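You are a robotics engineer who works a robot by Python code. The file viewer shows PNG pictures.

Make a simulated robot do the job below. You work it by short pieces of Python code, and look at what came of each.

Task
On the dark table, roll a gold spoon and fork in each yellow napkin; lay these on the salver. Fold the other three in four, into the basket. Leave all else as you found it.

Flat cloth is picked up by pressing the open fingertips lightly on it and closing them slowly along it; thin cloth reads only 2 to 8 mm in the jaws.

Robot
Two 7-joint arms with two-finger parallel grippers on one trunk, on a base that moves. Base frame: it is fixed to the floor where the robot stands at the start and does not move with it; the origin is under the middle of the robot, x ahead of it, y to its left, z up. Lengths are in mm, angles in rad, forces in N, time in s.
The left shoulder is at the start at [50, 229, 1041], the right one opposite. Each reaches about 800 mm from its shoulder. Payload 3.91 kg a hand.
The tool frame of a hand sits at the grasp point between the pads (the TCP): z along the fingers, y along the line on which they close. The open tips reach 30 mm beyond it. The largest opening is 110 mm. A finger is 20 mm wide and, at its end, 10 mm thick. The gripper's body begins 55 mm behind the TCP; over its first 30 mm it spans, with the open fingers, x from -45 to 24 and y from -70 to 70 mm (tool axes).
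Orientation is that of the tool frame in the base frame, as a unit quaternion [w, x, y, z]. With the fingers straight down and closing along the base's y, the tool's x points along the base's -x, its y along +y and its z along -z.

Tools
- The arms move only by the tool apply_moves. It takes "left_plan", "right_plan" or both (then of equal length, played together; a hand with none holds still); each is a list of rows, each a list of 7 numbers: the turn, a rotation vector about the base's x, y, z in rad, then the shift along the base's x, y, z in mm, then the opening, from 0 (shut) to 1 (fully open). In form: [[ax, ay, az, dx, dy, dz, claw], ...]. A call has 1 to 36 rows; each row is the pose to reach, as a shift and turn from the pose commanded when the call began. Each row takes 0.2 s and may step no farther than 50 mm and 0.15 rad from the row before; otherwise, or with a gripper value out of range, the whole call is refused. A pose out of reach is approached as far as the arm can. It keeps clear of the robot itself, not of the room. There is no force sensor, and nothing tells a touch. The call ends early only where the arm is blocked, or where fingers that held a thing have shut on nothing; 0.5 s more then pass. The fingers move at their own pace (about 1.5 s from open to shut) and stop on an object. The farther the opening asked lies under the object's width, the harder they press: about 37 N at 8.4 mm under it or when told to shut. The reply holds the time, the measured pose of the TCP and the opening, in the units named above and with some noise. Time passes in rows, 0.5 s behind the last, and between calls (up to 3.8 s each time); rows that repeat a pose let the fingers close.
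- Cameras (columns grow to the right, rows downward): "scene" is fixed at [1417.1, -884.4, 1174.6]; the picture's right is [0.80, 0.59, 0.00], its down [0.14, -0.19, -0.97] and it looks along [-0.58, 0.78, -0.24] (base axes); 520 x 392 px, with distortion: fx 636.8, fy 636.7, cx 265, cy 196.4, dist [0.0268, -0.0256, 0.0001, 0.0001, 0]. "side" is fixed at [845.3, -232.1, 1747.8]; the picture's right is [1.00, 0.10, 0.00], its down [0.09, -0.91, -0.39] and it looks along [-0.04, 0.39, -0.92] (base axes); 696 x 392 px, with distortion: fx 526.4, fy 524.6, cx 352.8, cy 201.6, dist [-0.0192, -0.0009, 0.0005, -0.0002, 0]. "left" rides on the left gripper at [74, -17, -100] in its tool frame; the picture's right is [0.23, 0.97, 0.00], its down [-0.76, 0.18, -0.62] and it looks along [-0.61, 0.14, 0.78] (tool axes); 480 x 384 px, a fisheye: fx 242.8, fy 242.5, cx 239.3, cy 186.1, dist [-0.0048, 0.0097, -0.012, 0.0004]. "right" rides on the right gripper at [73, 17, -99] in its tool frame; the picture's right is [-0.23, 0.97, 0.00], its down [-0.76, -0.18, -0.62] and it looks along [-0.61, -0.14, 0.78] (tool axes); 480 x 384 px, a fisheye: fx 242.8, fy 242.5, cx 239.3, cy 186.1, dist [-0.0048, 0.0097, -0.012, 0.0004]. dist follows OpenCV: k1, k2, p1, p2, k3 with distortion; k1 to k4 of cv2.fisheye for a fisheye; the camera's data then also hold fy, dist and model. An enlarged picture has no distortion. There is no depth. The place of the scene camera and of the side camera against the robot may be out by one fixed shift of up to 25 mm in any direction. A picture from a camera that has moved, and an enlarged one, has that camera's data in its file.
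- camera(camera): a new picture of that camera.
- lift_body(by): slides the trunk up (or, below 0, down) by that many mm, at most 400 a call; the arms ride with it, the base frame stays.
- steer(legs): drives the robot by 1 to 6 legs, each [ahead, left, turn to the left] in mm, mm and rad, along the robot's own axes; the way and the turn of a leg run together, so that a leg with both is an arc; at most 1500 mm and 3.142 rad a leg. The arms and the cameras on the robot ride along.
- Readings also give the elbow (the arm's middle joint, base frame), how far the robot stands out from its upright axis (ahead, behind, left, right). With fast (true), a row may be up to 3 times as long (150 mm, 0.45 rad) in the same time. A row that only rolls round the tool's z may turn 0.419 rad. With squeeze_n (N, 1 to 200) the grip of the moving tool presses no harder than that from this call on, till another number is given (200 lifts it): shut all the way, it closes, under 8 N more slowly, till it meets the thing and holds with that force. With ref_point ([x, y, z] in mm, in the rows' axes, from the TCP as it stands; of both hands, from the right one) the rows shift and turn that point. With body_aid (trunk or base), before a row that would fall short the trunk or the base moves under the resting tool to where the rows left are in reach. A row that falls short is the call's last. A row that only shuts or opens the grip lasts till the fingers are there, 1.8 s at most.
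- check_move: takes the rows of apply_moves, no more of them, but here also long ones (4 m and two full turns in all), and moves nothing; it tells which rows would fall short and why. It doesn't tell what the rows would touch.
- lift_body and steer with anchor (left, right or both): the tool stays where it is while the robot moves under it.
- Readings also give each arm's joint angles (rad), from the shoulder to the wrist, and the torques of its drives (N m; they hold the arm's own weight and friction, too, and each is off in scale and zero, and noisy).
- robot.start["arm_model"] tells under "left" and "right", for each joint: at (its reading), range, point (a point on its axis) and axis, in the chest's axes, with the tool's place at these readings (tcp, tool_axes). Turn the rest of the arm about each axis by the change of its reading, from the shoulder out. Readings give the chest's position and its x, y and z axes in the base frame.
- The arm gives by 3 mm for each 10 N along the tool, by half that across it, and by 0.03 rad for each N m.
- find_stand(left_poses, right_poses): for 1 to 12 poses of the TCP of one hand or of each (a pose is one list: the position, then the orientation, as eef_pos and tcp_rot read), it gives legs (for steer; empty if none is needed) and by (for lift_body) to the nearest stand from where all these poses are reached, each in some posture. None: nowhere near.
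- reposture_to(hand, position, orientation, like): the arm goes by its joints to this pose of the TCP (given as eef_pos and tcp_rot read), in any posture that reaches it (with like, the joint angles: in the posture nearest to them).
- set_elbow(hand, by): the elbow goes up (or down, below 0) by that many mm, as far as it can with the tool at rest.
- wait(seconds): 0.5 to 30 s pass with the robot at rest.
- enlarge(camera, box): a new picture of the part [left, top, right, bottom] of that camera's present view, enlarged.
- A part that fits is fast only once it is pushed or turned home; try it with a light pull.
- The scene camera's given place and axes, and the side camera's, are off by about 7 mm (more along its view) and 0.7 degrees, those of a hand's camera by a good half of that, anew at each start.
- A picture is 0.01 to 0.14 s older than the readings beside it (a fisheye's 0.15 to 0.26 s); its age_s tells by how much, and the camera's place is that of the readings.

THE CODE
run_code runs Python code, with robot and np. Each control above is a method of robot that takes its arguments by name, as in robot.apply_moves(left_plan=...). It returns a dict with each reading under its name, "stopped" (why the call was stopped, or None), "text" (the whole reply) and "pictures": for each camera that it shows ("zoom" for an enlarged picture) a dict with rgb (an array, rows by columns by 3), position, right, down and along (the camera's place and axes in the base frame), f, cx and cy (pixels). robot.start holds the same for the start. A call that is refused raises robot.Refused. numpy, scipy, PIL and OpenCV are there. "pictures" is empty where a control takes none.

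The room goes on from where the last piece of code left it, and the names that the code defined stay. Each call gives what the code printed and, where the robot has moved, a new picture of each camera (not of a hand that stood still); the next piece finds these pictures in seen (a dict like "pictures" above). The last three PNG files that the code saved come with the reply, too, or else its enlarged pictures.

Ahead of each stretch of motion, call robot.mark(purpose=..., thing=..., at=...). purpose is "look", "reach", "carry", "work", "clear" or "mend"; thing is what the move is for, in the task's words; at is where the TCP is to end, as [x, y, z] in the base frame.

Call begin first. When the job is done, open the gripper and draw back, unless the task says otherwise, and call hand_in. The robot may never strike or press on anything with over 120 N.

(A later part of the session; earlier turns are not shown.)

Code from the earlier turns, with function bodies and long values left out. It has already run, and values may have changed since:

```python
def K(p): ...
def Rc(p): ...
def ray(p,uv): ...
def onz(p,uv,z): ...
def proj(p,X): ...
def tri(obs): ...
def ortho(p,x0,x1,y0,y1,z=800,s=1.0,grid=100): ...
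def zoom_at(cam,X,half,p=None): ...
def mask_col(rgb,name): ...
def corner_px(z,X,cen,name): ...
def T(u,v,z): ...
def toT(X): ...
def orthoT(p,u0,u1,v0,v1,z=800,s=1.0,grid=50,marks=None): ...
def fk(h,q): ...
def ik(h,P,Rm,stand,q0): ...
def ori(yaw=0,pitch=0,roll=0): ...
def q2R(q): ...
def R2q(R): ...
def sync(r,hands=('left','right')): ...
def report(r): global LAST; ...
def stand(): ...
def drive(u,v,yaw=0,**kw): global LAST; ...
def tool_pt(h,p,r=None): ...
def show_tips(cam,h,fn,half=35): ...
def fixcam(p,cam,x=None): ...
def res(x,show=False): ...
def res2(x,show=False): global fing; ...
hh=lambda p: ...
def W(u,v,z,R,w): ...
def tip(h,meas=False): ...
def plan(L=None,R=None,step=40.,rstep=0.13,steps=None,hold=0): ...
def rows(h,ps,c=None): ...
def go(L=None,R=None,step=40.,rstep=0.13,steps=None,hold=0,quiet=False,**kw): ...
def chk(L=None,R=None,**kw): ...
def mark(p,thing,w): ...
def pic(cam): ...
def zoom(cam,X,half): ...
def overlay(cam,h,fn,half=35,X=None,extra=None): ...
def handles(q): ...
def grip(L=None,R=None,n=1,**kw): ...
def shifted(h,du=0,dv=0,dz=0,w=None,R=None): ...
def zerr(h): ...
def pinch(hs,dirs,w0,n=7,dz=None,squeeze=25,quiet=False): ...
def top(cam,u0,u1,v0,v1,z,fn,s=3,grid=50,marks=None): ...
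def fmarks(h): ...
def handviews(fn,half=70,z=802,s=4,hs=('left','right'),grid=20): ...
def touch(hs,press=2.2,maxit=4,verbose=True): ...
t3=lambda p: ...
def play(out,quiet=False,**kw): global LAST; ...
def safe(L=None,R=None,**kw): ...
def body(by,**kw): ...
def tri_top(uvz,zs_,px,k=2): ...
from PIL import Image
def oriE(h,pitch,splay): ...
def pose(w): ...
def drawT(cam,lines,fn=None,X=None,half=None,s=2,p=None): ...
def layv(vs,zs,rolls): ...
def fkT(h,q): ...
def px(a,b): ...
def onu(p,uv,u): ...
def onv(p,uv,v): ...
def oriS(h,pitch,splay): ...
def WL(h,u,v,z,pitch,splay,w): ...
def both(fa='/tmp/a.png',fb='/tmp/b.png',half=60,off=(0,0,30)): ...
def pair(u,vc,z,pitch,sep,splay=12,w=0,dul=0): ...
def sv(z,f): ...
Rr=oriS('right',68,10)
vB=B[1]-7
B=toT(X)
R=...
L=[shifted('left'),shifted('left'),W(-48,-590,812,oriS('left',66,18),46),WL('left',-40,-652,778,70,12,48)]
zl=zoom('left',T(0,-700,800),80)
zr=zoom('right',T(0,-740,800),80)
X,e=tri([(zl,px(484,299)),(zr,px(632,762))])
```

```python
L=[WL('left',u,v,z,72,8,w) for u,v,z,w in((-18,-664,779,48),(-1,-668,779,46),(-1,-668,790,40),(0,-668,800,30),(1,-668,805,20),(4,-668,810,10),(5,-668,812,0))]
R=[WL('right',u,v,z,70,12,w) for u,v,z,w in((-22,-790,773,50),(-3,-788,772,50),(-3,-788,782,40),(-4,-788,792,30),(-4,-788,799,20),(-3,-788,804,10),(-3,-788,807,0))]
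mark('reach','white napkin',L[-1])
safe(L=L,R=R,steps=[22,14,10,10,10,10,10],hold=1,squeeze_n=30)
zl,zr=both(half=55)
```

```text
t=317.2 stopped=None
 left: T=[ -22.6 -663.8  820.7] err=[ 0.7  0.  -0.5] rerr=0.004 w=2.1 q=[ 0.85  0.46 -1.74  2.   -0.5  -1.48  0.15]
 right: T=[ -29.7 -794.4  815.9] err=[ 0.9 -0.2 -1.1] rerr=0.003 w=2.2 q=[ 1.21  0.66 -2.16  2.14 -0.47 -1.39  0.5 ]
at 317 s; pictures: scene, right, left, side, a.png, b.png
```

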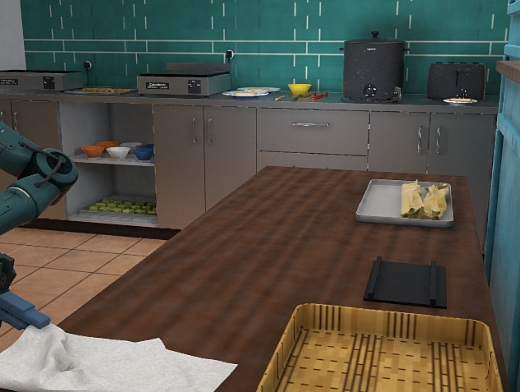

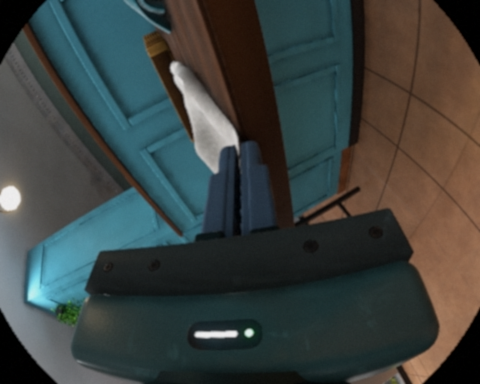

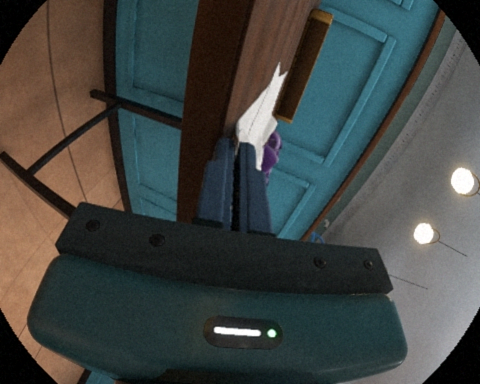

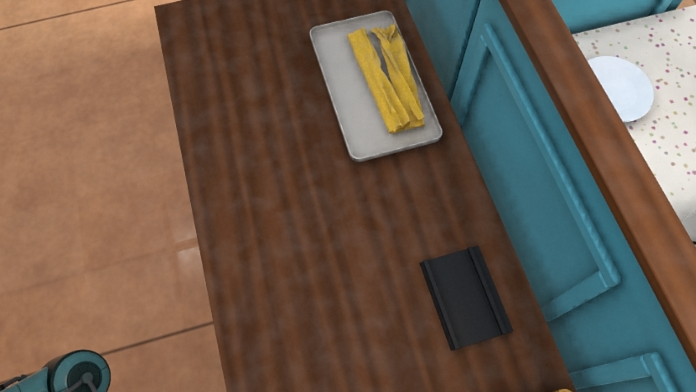

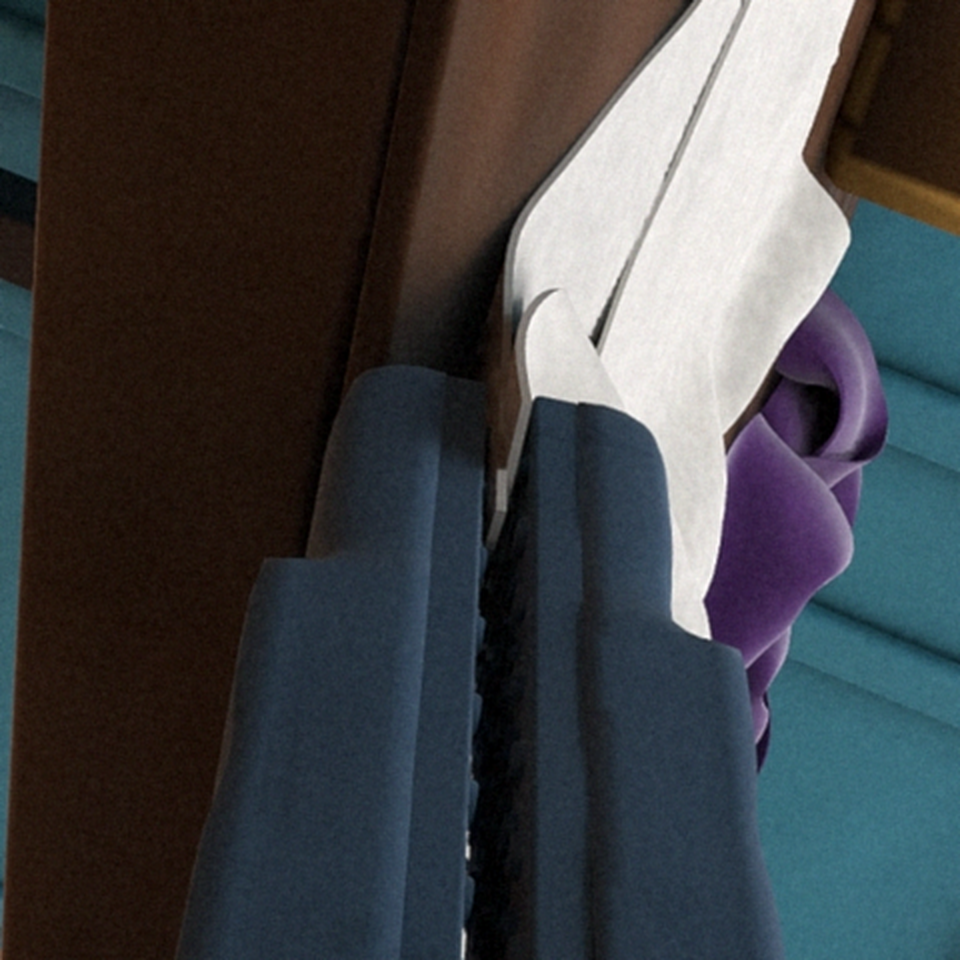

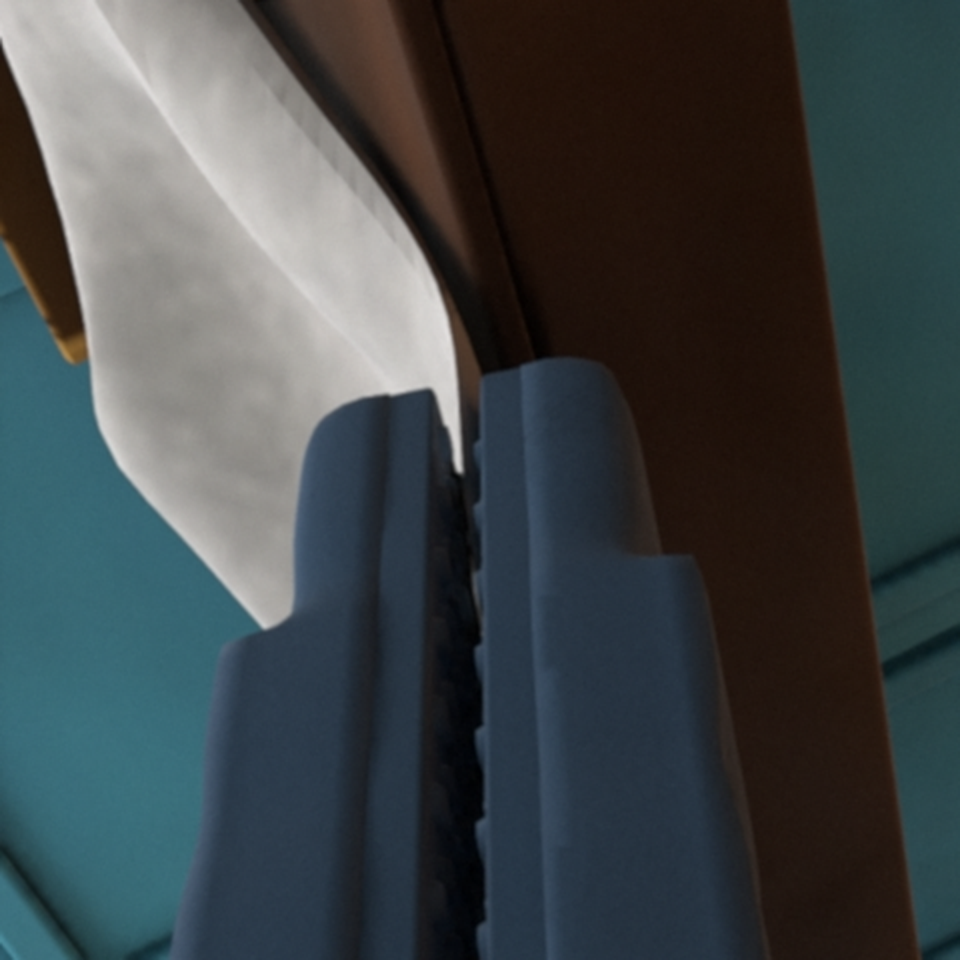

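```python
def pair(u,vc,z,pitch,sep,sl=5,sr=15,w=0,dl=0):
    P=np.radians(pitch)
    return W(u+dl*np.sin(P),vc+sep/2,z-dl*np.cos(P),oriS('left',pitch,sl),w),W(u,vc-sep/2,z,oriS('right',pitch,sr),w)
def gp(P,**kw): return safe(L=[p[0] for p in P],R=[p[1] for p in P],**kw)
P=[pair(0,-727,840,69,120,7,13,dl=6),pair(25,-712,960,56,121,6,14,dl=1),pair(15,-692,1120,42,122,dl=-3)]
mark('carry','white napkin',P[-1][1])
gp(P,steps=[16,30,34])
drawT('scene',[],'/tmp/a.png',T(40,-690,980),130)
zl=fixcam(robot.enlarge(camera='left',box=[90,0,330,240])['pictures']['zoom'],'left'); sv(zl,'b')
```

```text
t=320.2 stopped=None
 left: T=[  -6.1 -628.5 1143.9] err=[ 0.9 -0.1 -0.5] rerr=0.003 w=2.1 q=[ 1.68  0.47 -1.11  2.06  1.14 -1.84 -0.19]
 right: T=[  -4.1 -760.2 1141.8] err=[0.3 0.6 0.3] rerr=0.004 w=2.1 q=[ 2.09  0.7  -1.59  2.12  1.39 -1.26 -0.15]
at 321 s; pictures: scene, right, left, side, a.png, b.png
```

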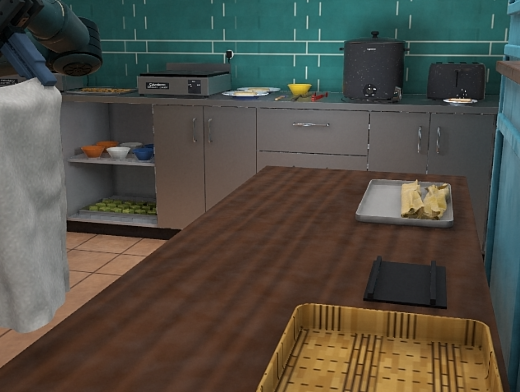

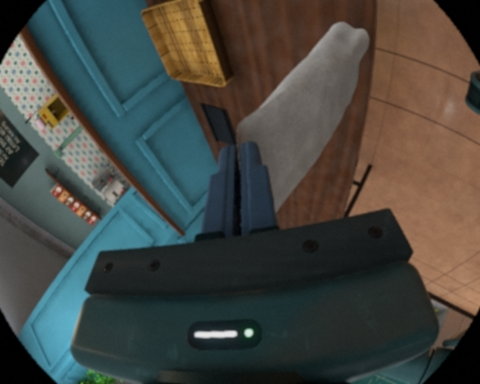

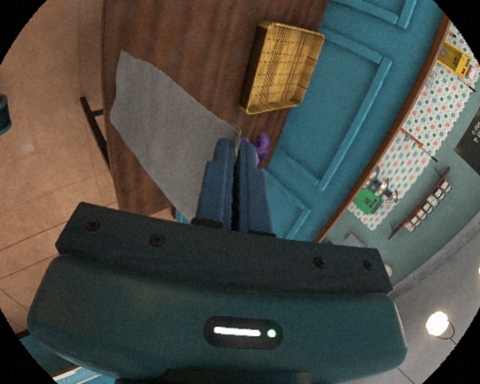

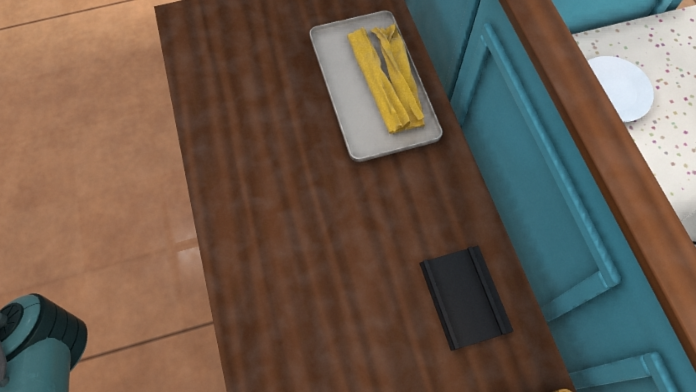

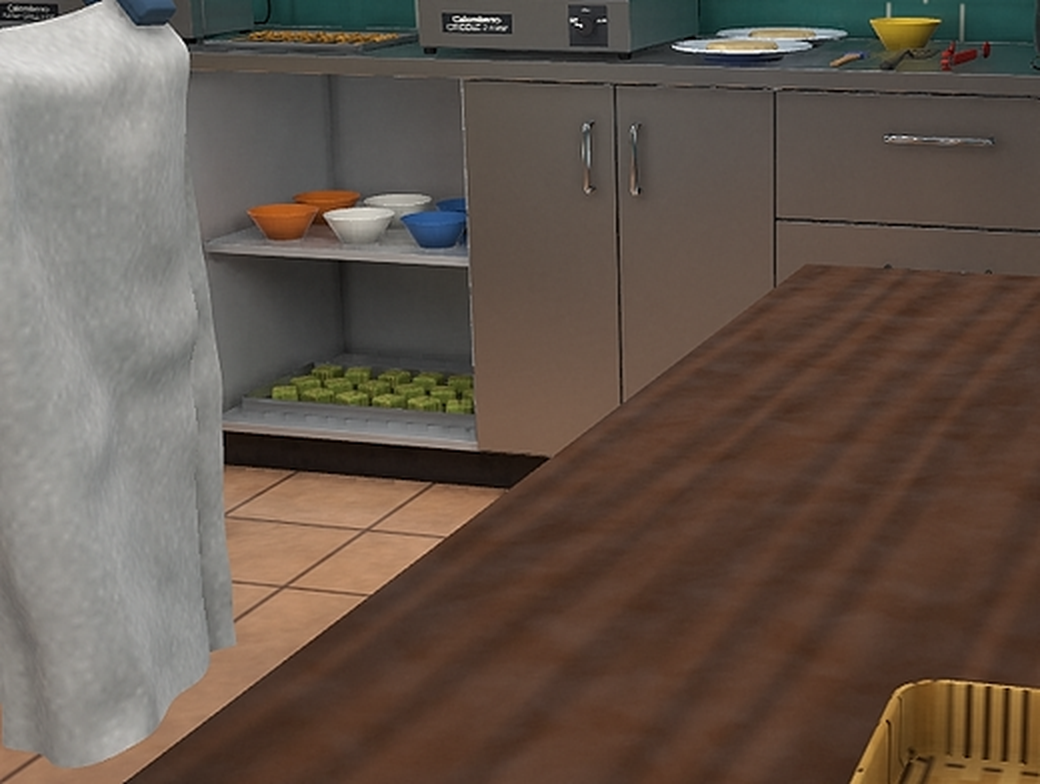

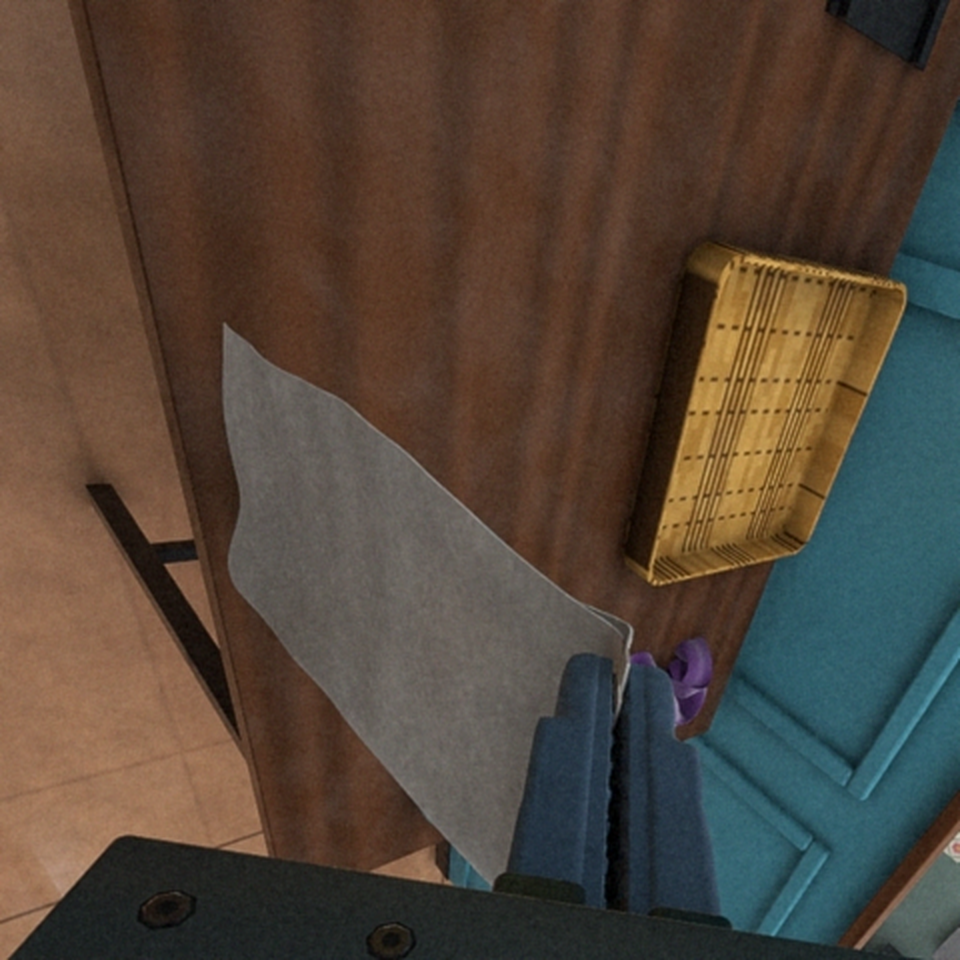

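```python
def pw(u,z,p=42,w=0,vc=-686): return pair(u,vc,z,p,123,dl=-3,w=w)
mark('carry','white napkin',pw(505,932)[1])
gp([pw(22,1085),pw(50,1055),pw(85,1030)],step=26,quiet=True)
drive(-205,-688)
P=[pw(u,z) for u,z in((380,1005),(450,992),(500,985),(522,978),(513,950),(506,932))]
gp(P,step=22)
drawT('scene',[],'/tmp/a.png',T(470,-690,850),130)
def bview(z=806,fn='/tmp/c.png',box=(300,600,-840,-540),grid=20,s=2):
    a=np.array(top('left',*box,z,None,s=s,grid=grid)); b=np.array(top('right',*box,z,None,s=s,grid=grid)); Image.fromarray(np.hstack([a,b])).save(fn)
bview()
```

```text
t=325.3 stopped=None
 left: T=[ 312.5 -620.  1054.5] err=[0. 0. 0.] rerr=0.000 w=2.1 q=[ 1.55  0.53 -1.31  1.94  0.94 -1.56 -0.27]
 right: T=[ 314.7 -752.9 1051.2] err=[0. 0. 0.] rerr=0.000 w=2.1 q=[ 1.87  0.64 -1.72  1.97  1.13 -1.09 -0.18]
stand (array([-201.08, -689.99]), np.float64(0.3234977604945966))
t=328.9 stopped=None
 left: T=[ 483.4 -621.9  957.2] err=[-0.6 -0.   0.8] rerr=0.002 w=2.1 q=[ 1.42  0.28 -1.39  1.16  0.86 -1.1  -0.63]
 right: T=[ 486.7 -755.4  953.5] err=[ 0.1 -0.2 -0. ] rerr=0.004 w=2.1 q=[ 1.6   0.35 -1.74  1.17  1.23 -0.76 -0.65]
at 329 s; pictures: scene, right, left, side, a.png, c.png
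```

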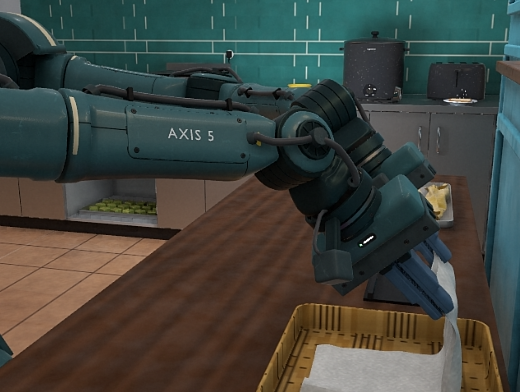

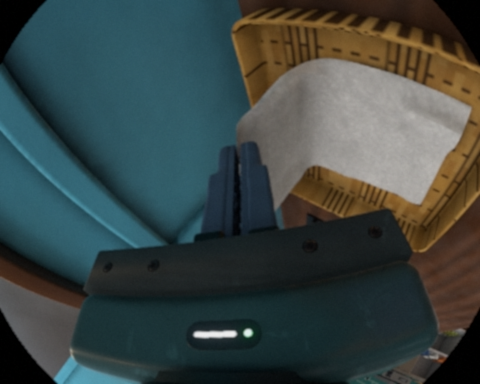

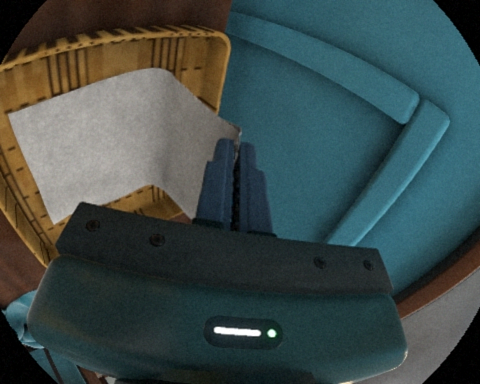

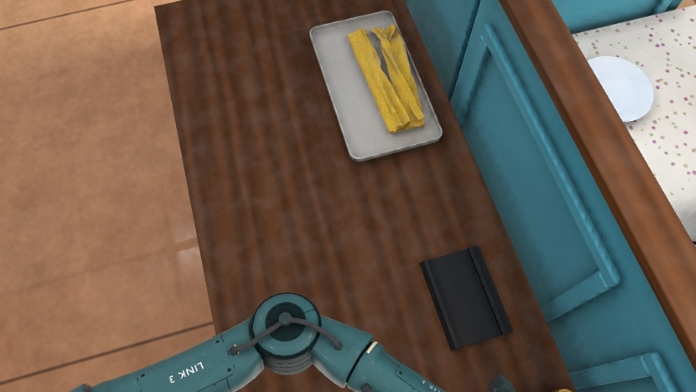

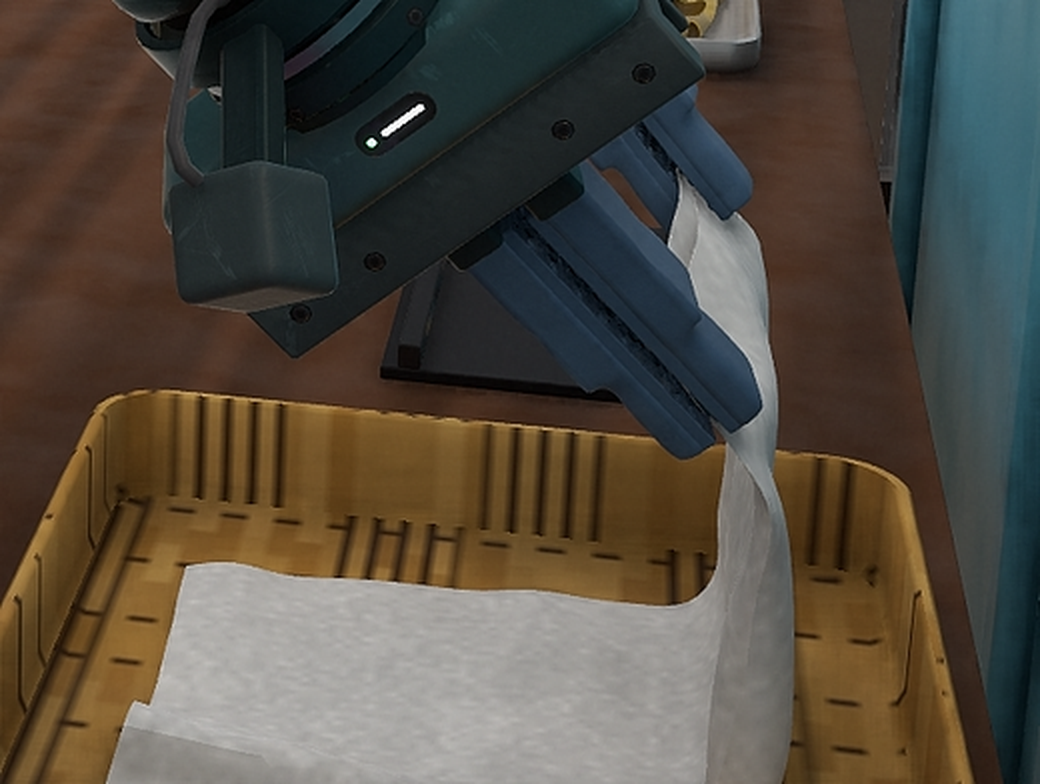

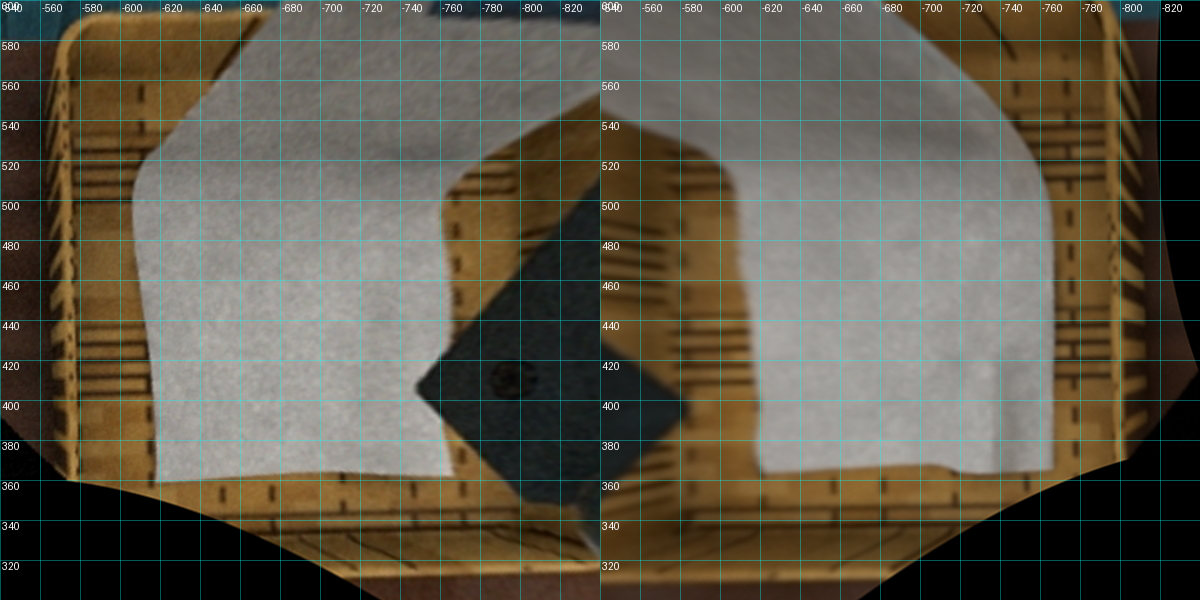

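```python
P=[pw(u,z,p,vc=vc) for u,z,p,vc in((480,928,40,-686),(442,910,36,-687),(408,877,30,-688),(388,845,25,-689),(381,822,23,-690))]
mark('work','white napkin',P[-1][1])
gp(P,step=20,quiet=True)
P=[pw(381,823,23,14,-690),pw(372,845,22,16,-690),pw(352,900,20,24,-690)]
mark('clear','white napkin',P[-1][1])
gp(P,steps=[10,14,30])
drawT('scene',[],'/tmp/a.png',T(450,-690,830),110)
bview(810)
```

```text
t=333.2 stopped=None
 left: T=[ 339.8 -625.3  930.8] err=[-0.9  0.6 -0.1] rerr=0.003 w=23.7 q=[ 1.37  0.43 -1.36  1.59  1.12 -1.48 -0.46]
 right: T=[ 341.4 -759.4  927.2] err=[-0.7 -0.1 -0. ] rerr=0.006 w=23.8 q=[ 1.65  0.54 -1.76  1.63  1.43 -1.04 -0.47]
at 333 s; pictures: scene, right, left, side, a.png, c.png
```

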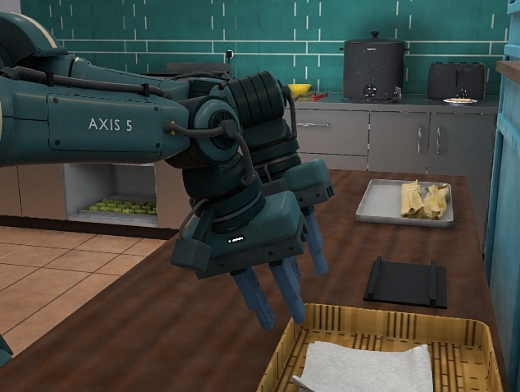

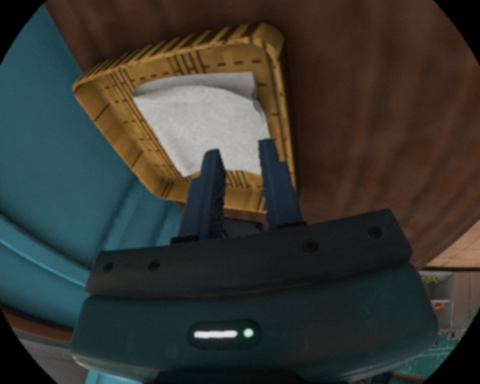

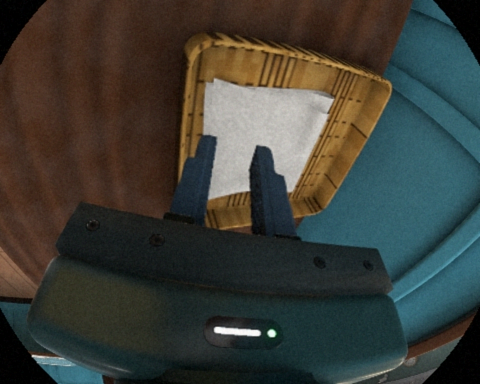

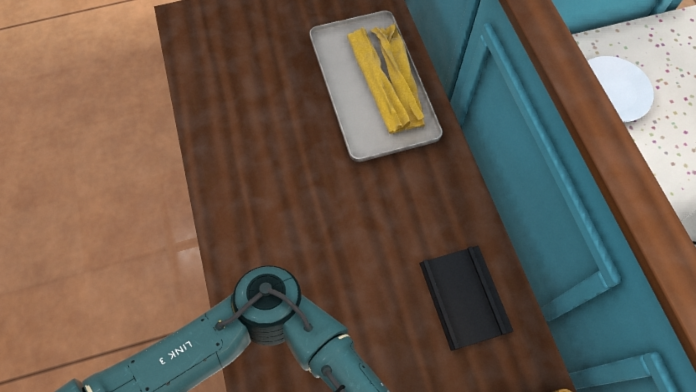

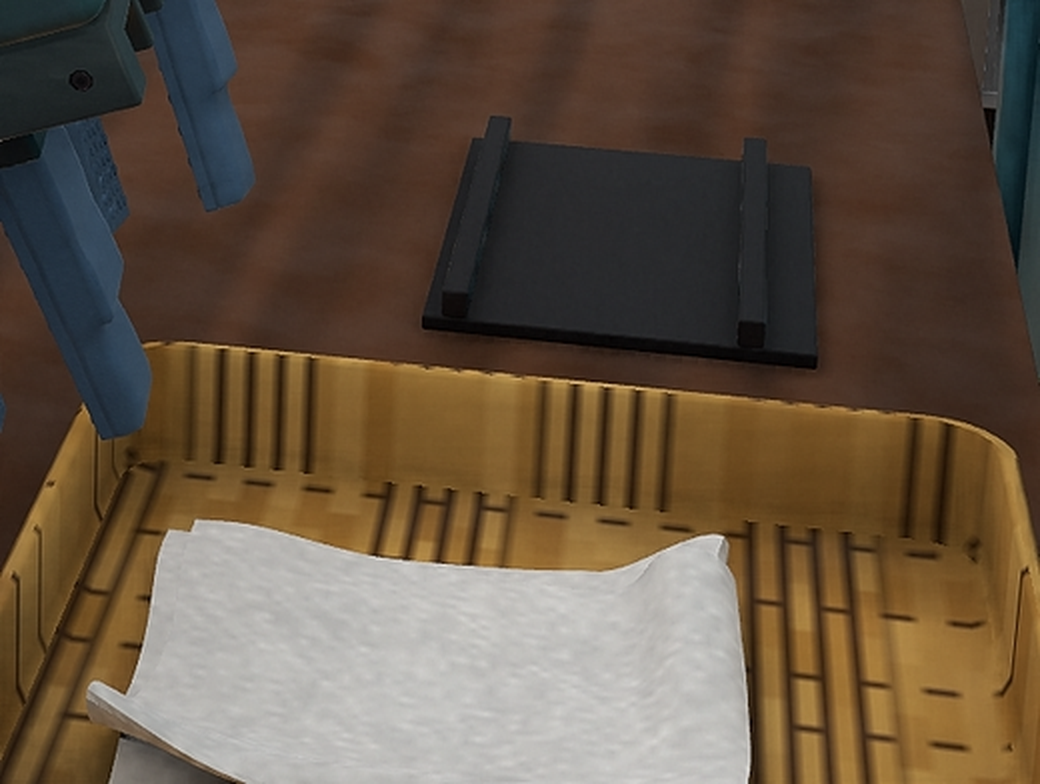

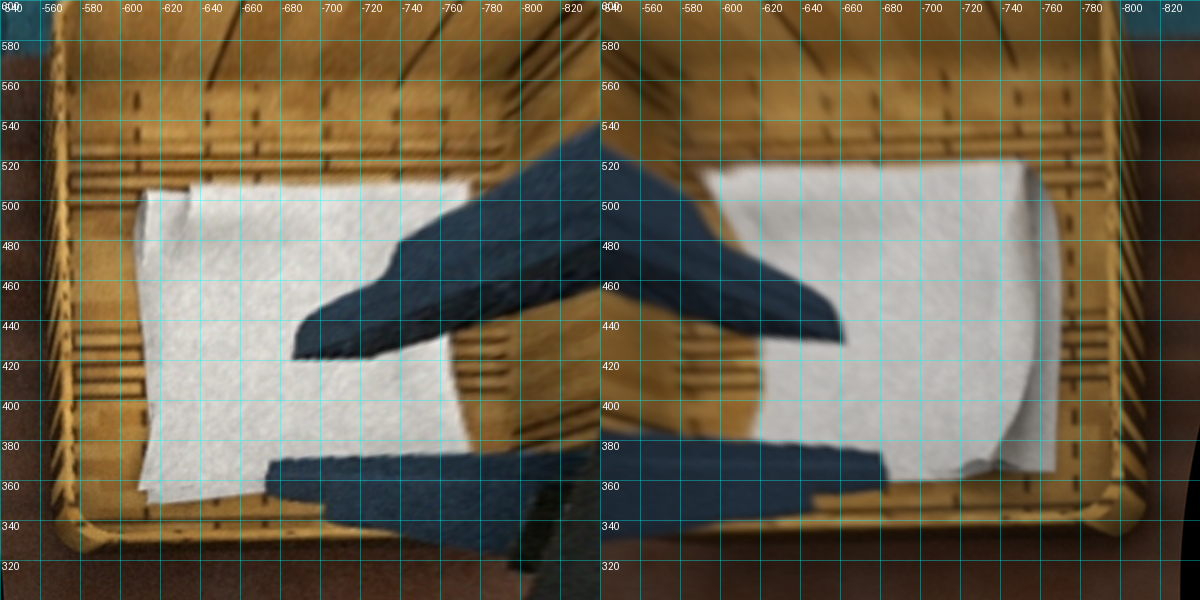

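```python
L=[W(215,-740,965,ori(-90,0),24)]; R=[W(235,-900,955,ori(90,0),40)]
mark('reach','teal napkin',R[-1])
safe(L=L,R=R,step=40)
zr=zoom('right',T(195,-940,805),100); sv(zr,'a')
zl=zoom('left',T(195,-940,805),70); sv(zl,'b')
zp=zoom('right',T(430,-995,805),70); sv(zp,'c')
```

```text
t=334.7 stopped=None
 left: T=[ 213.9 -739.4  995.3] err=[-1.1  0.6  0.3] rerr=0.004 w=23.7 q=[ 1.56  0.09 -1.37  1.53  1.55 -1.78 -0.13]
 right: T=[ 234.4 -899.3  984.6] err=[-0.6  0.7 -0.4] rerr=0.007 w=39.8 q=[ 1.87  0.86 -1.79  1.88  1.76 -1.52 -0.58]
at 335 s; pictures: scene, right, left, side, a.png, b.png, c.png
```

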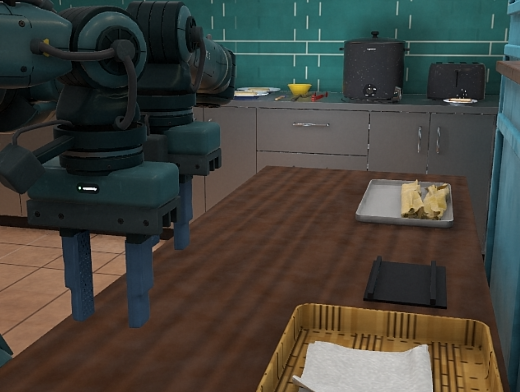

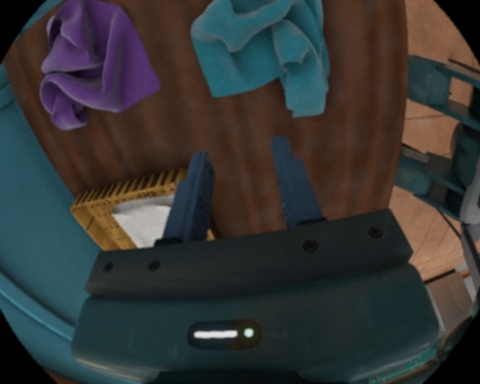

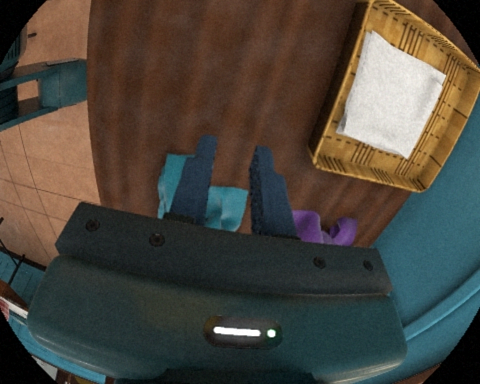

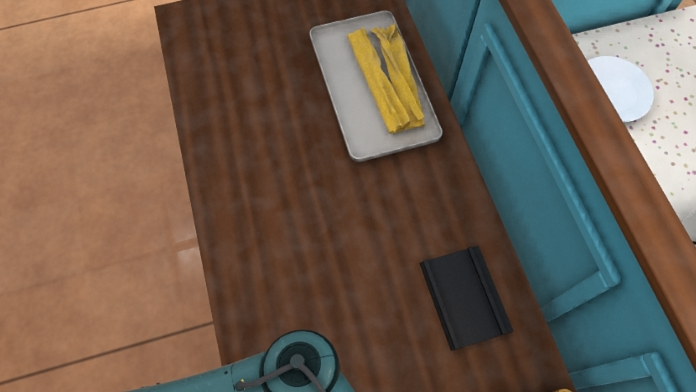

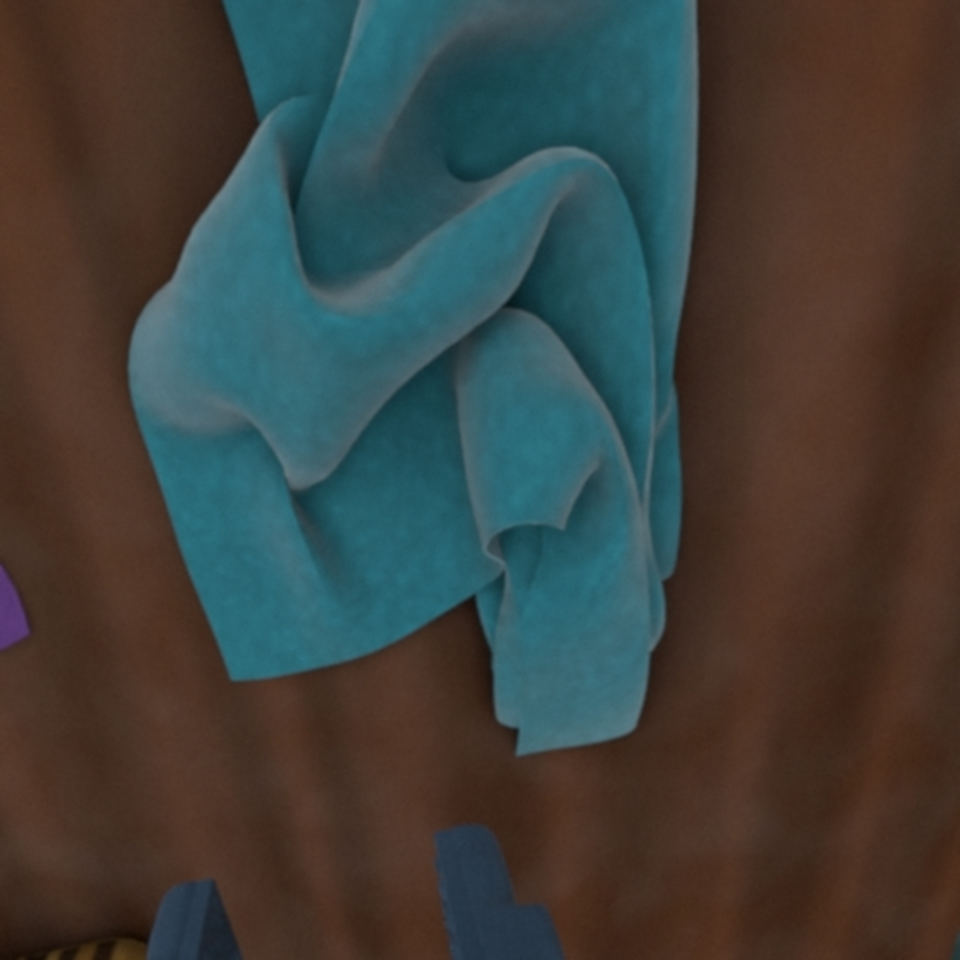

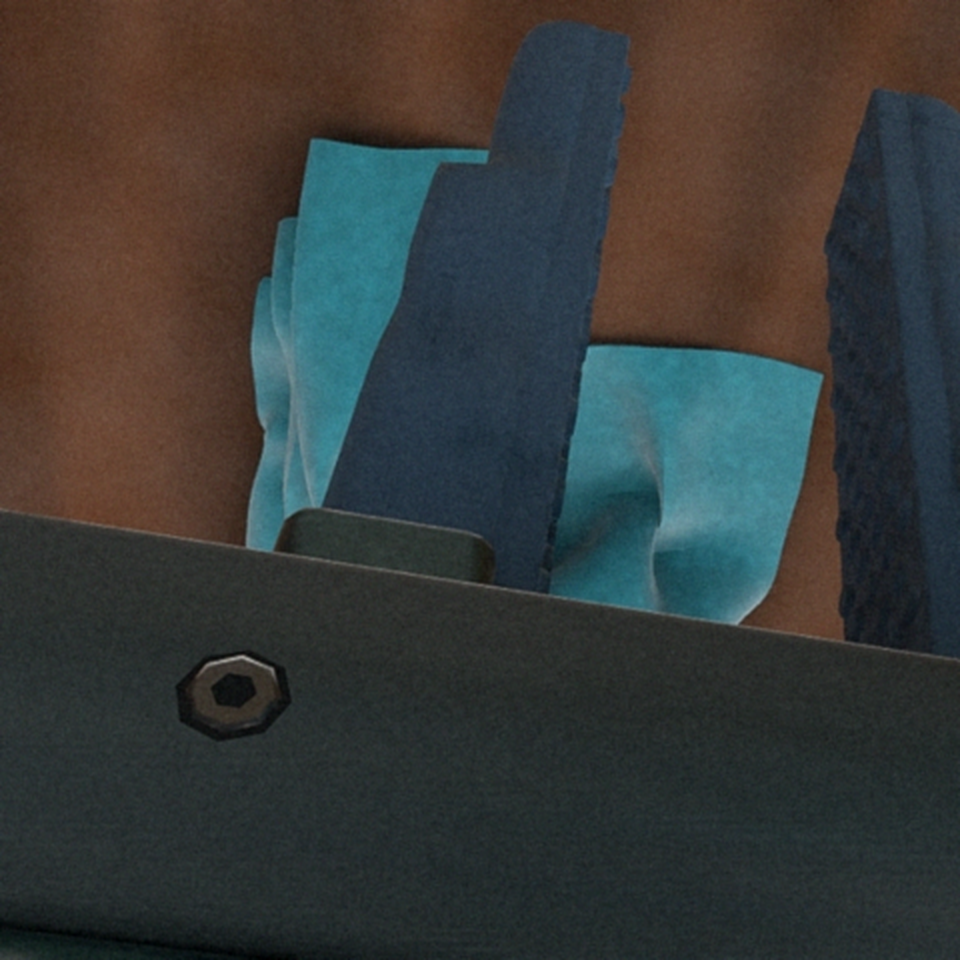

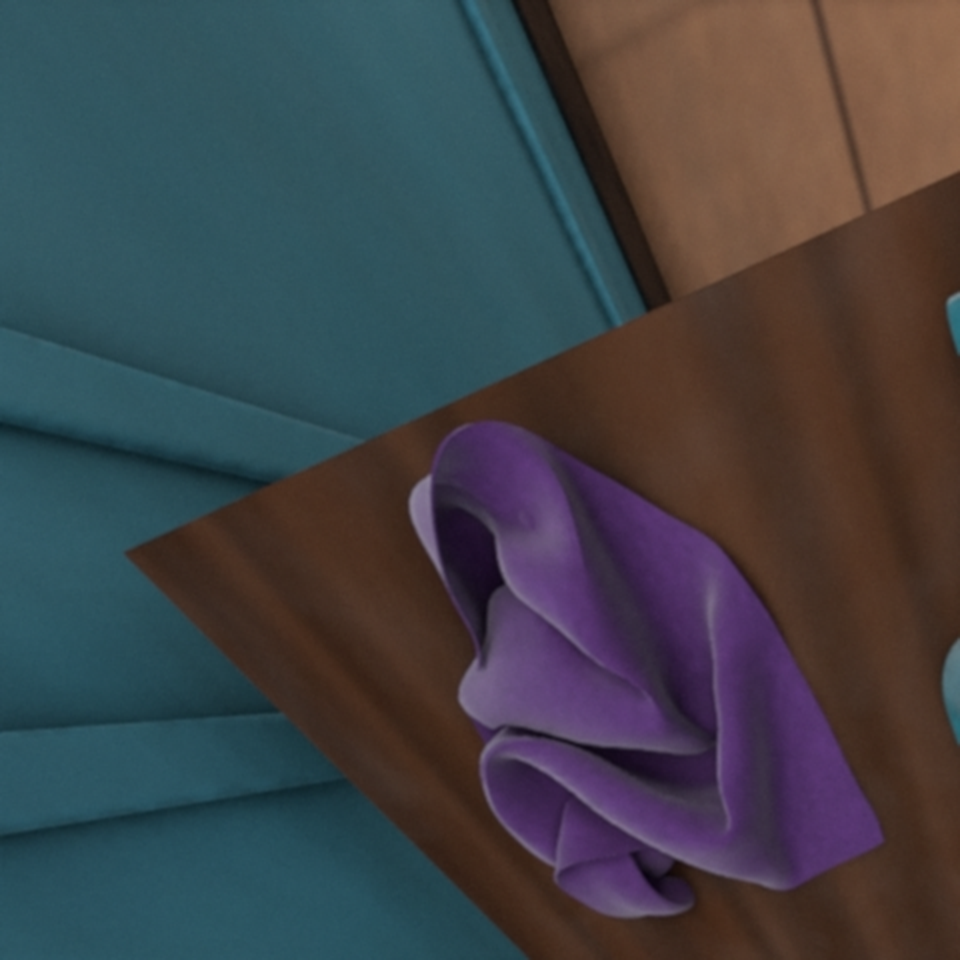

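```python
def enh(z,f,g=0.8,sharp=True):
    from PIL import ImageFilter, ImageOps
    im=Image.fromarray(z['rgb']).resize((z['rgb'].shape[1]*2,z['rgb'].shape[0]*2),Image.LANCZOS)
    a=np.array(im).astype(float); lo,hi=np.percentile(a,1),np.percentile(a,99.7); a=np.clip((a-lo)/(hi-lo),0,1)**g*255
    im=Image.fromarray(a.astype(np.uint8))
    if sharp: im=im.filter(ImageFilter.UnsharpMask(6,140,0))
    im.save(f'/tmp/{f}.png')
z2=fixcam(robot.enlarge(camera='right',box=[255,40,345,130])['pictures']['zoom'],'right'); enh(z2,'a')
z3=fixcam(robot.enlarge(camera='right',box=[180,0,350,130])['pictures']['zoom'],'right'); enh(z3,'b')
orthoT(zr,90,320,-1060,-820,z=803,s=4,grid=20).save('/tmp/c.png')
print(toT(np.array(onz(zr,px(232,680),802)).reshape(-1)[:3]).round(1), toT(np.array(onz(zl,px(824,374),802)).reshape(-1)[:3]).round(1))
X,e=tri([(zr,px(636,730)),(zl,px(311,138))]); print(toT(X).round(1),e)
```

```text
[ 269.  -900.2  802. ] [ 268.3 -894.4  802. ]
[ 135.4 -852.5  803.3] [0.25 0.25]
at 335 s; pictures: a.png, b.png, c.png
```

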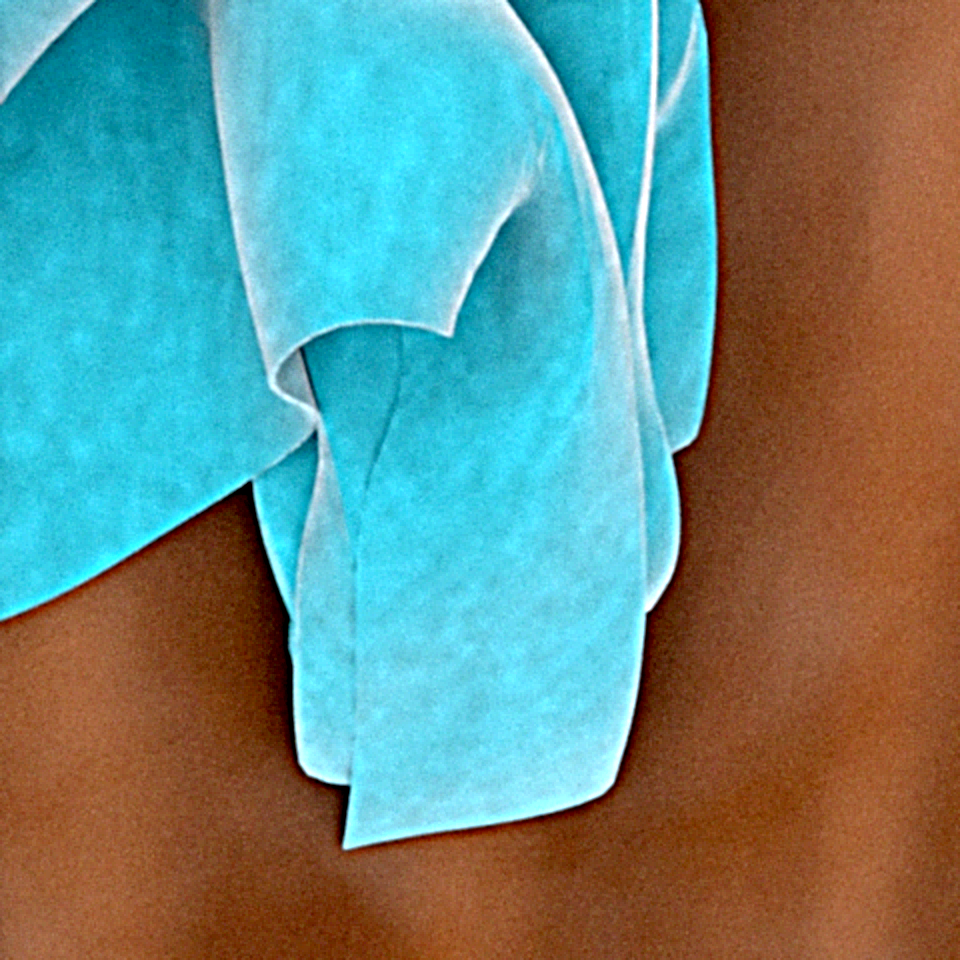

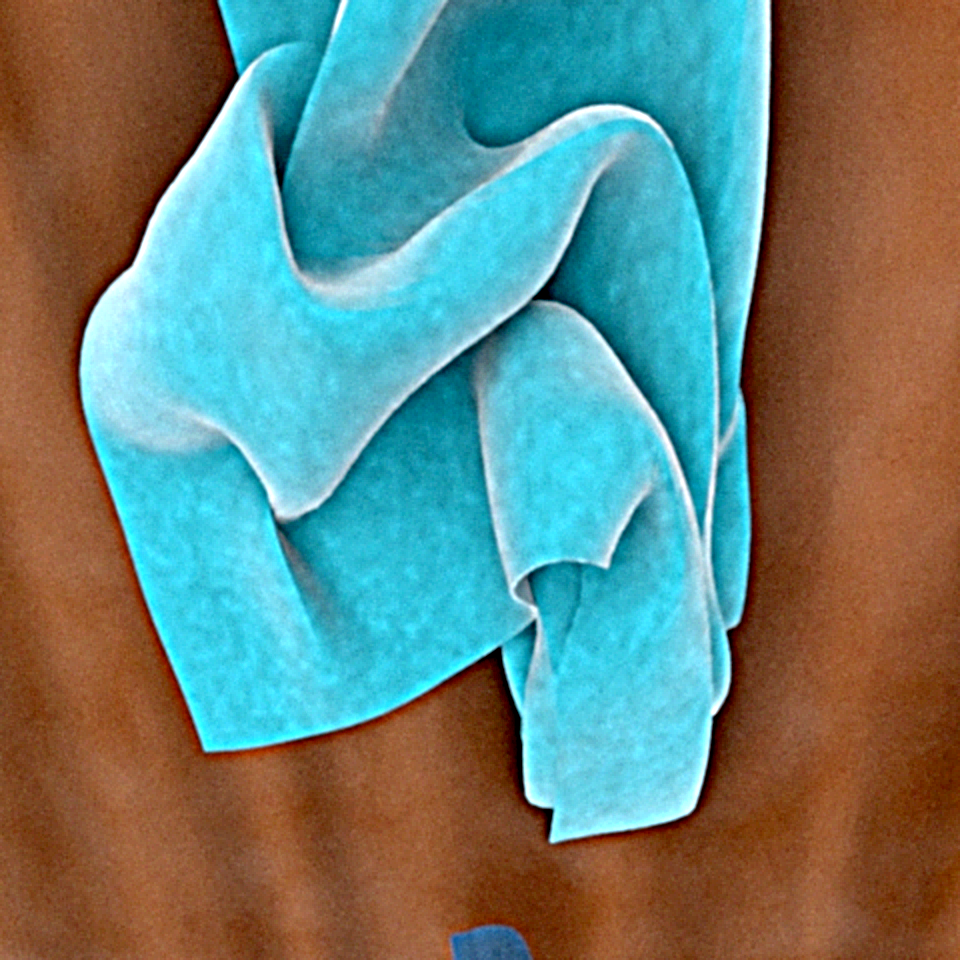

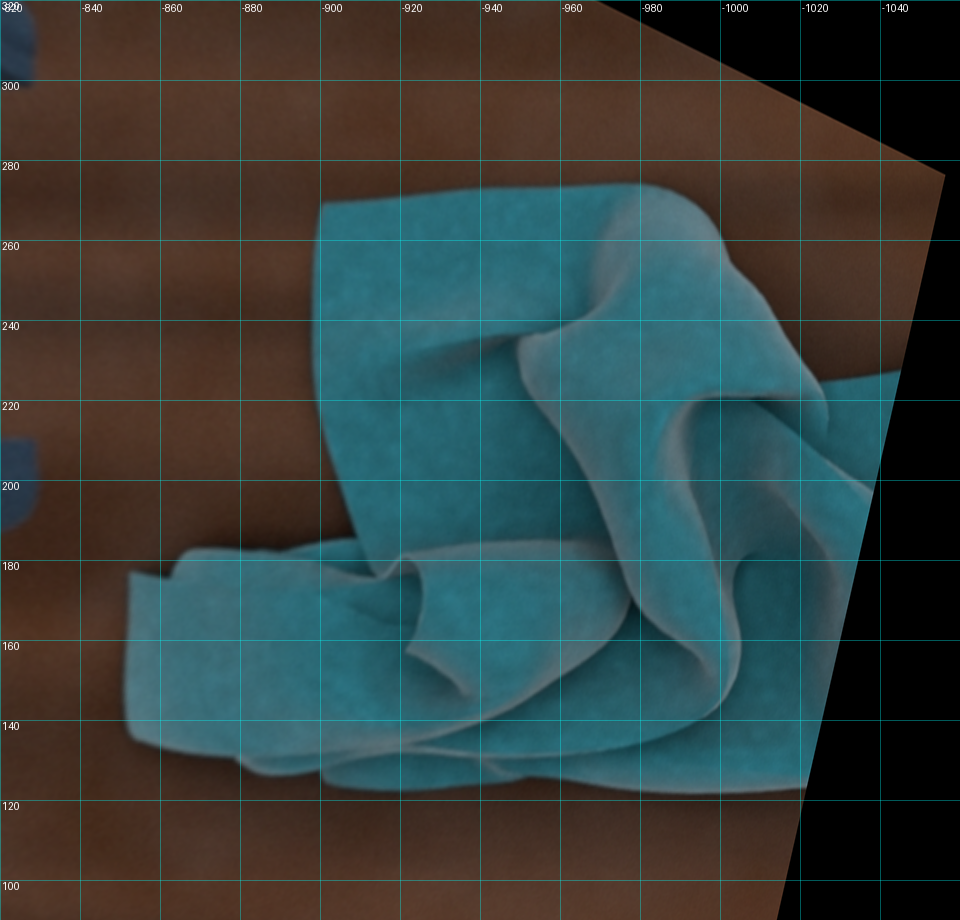

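```python
zr_old=zr
L=[W(160,-835,885,ori(-90,0,-8),40)]; R=[W(300,-965,925,ori(170,0),44)]
mark('reach','teal napkin',L[-1])
safe(L=L,R=R,step=40)
zl=zoom('left',T(165,-870,808),50); enh(zl,'a',1.0)
zr=zoom('right',T(215,-950,808),85); sv(zr,'b')
zp2=zoom('right',T(430,-995,805),110); sv(zp2,'c')
```

```text
t=337.4 stopped=None
 left: T=[ 159.1 -830.8  914.5] err=[-0.9  0.  -0.2] rerr=0.004 w=38.7 q=[ 1.39 -0.09 -1.46  1.54  1.38 -1.55  0.03]
 right: T=[ 299.9 -963.8  955.1] err=[-0.1  1.2  0.1] rerr=0.004 w=42.9 q=[ 1.76  0.87 -1.78  1.58  1.69 -1.51 -2.27]
at 337 s; pictures: scene, right, left, side, a.png, b.png, c.png
```

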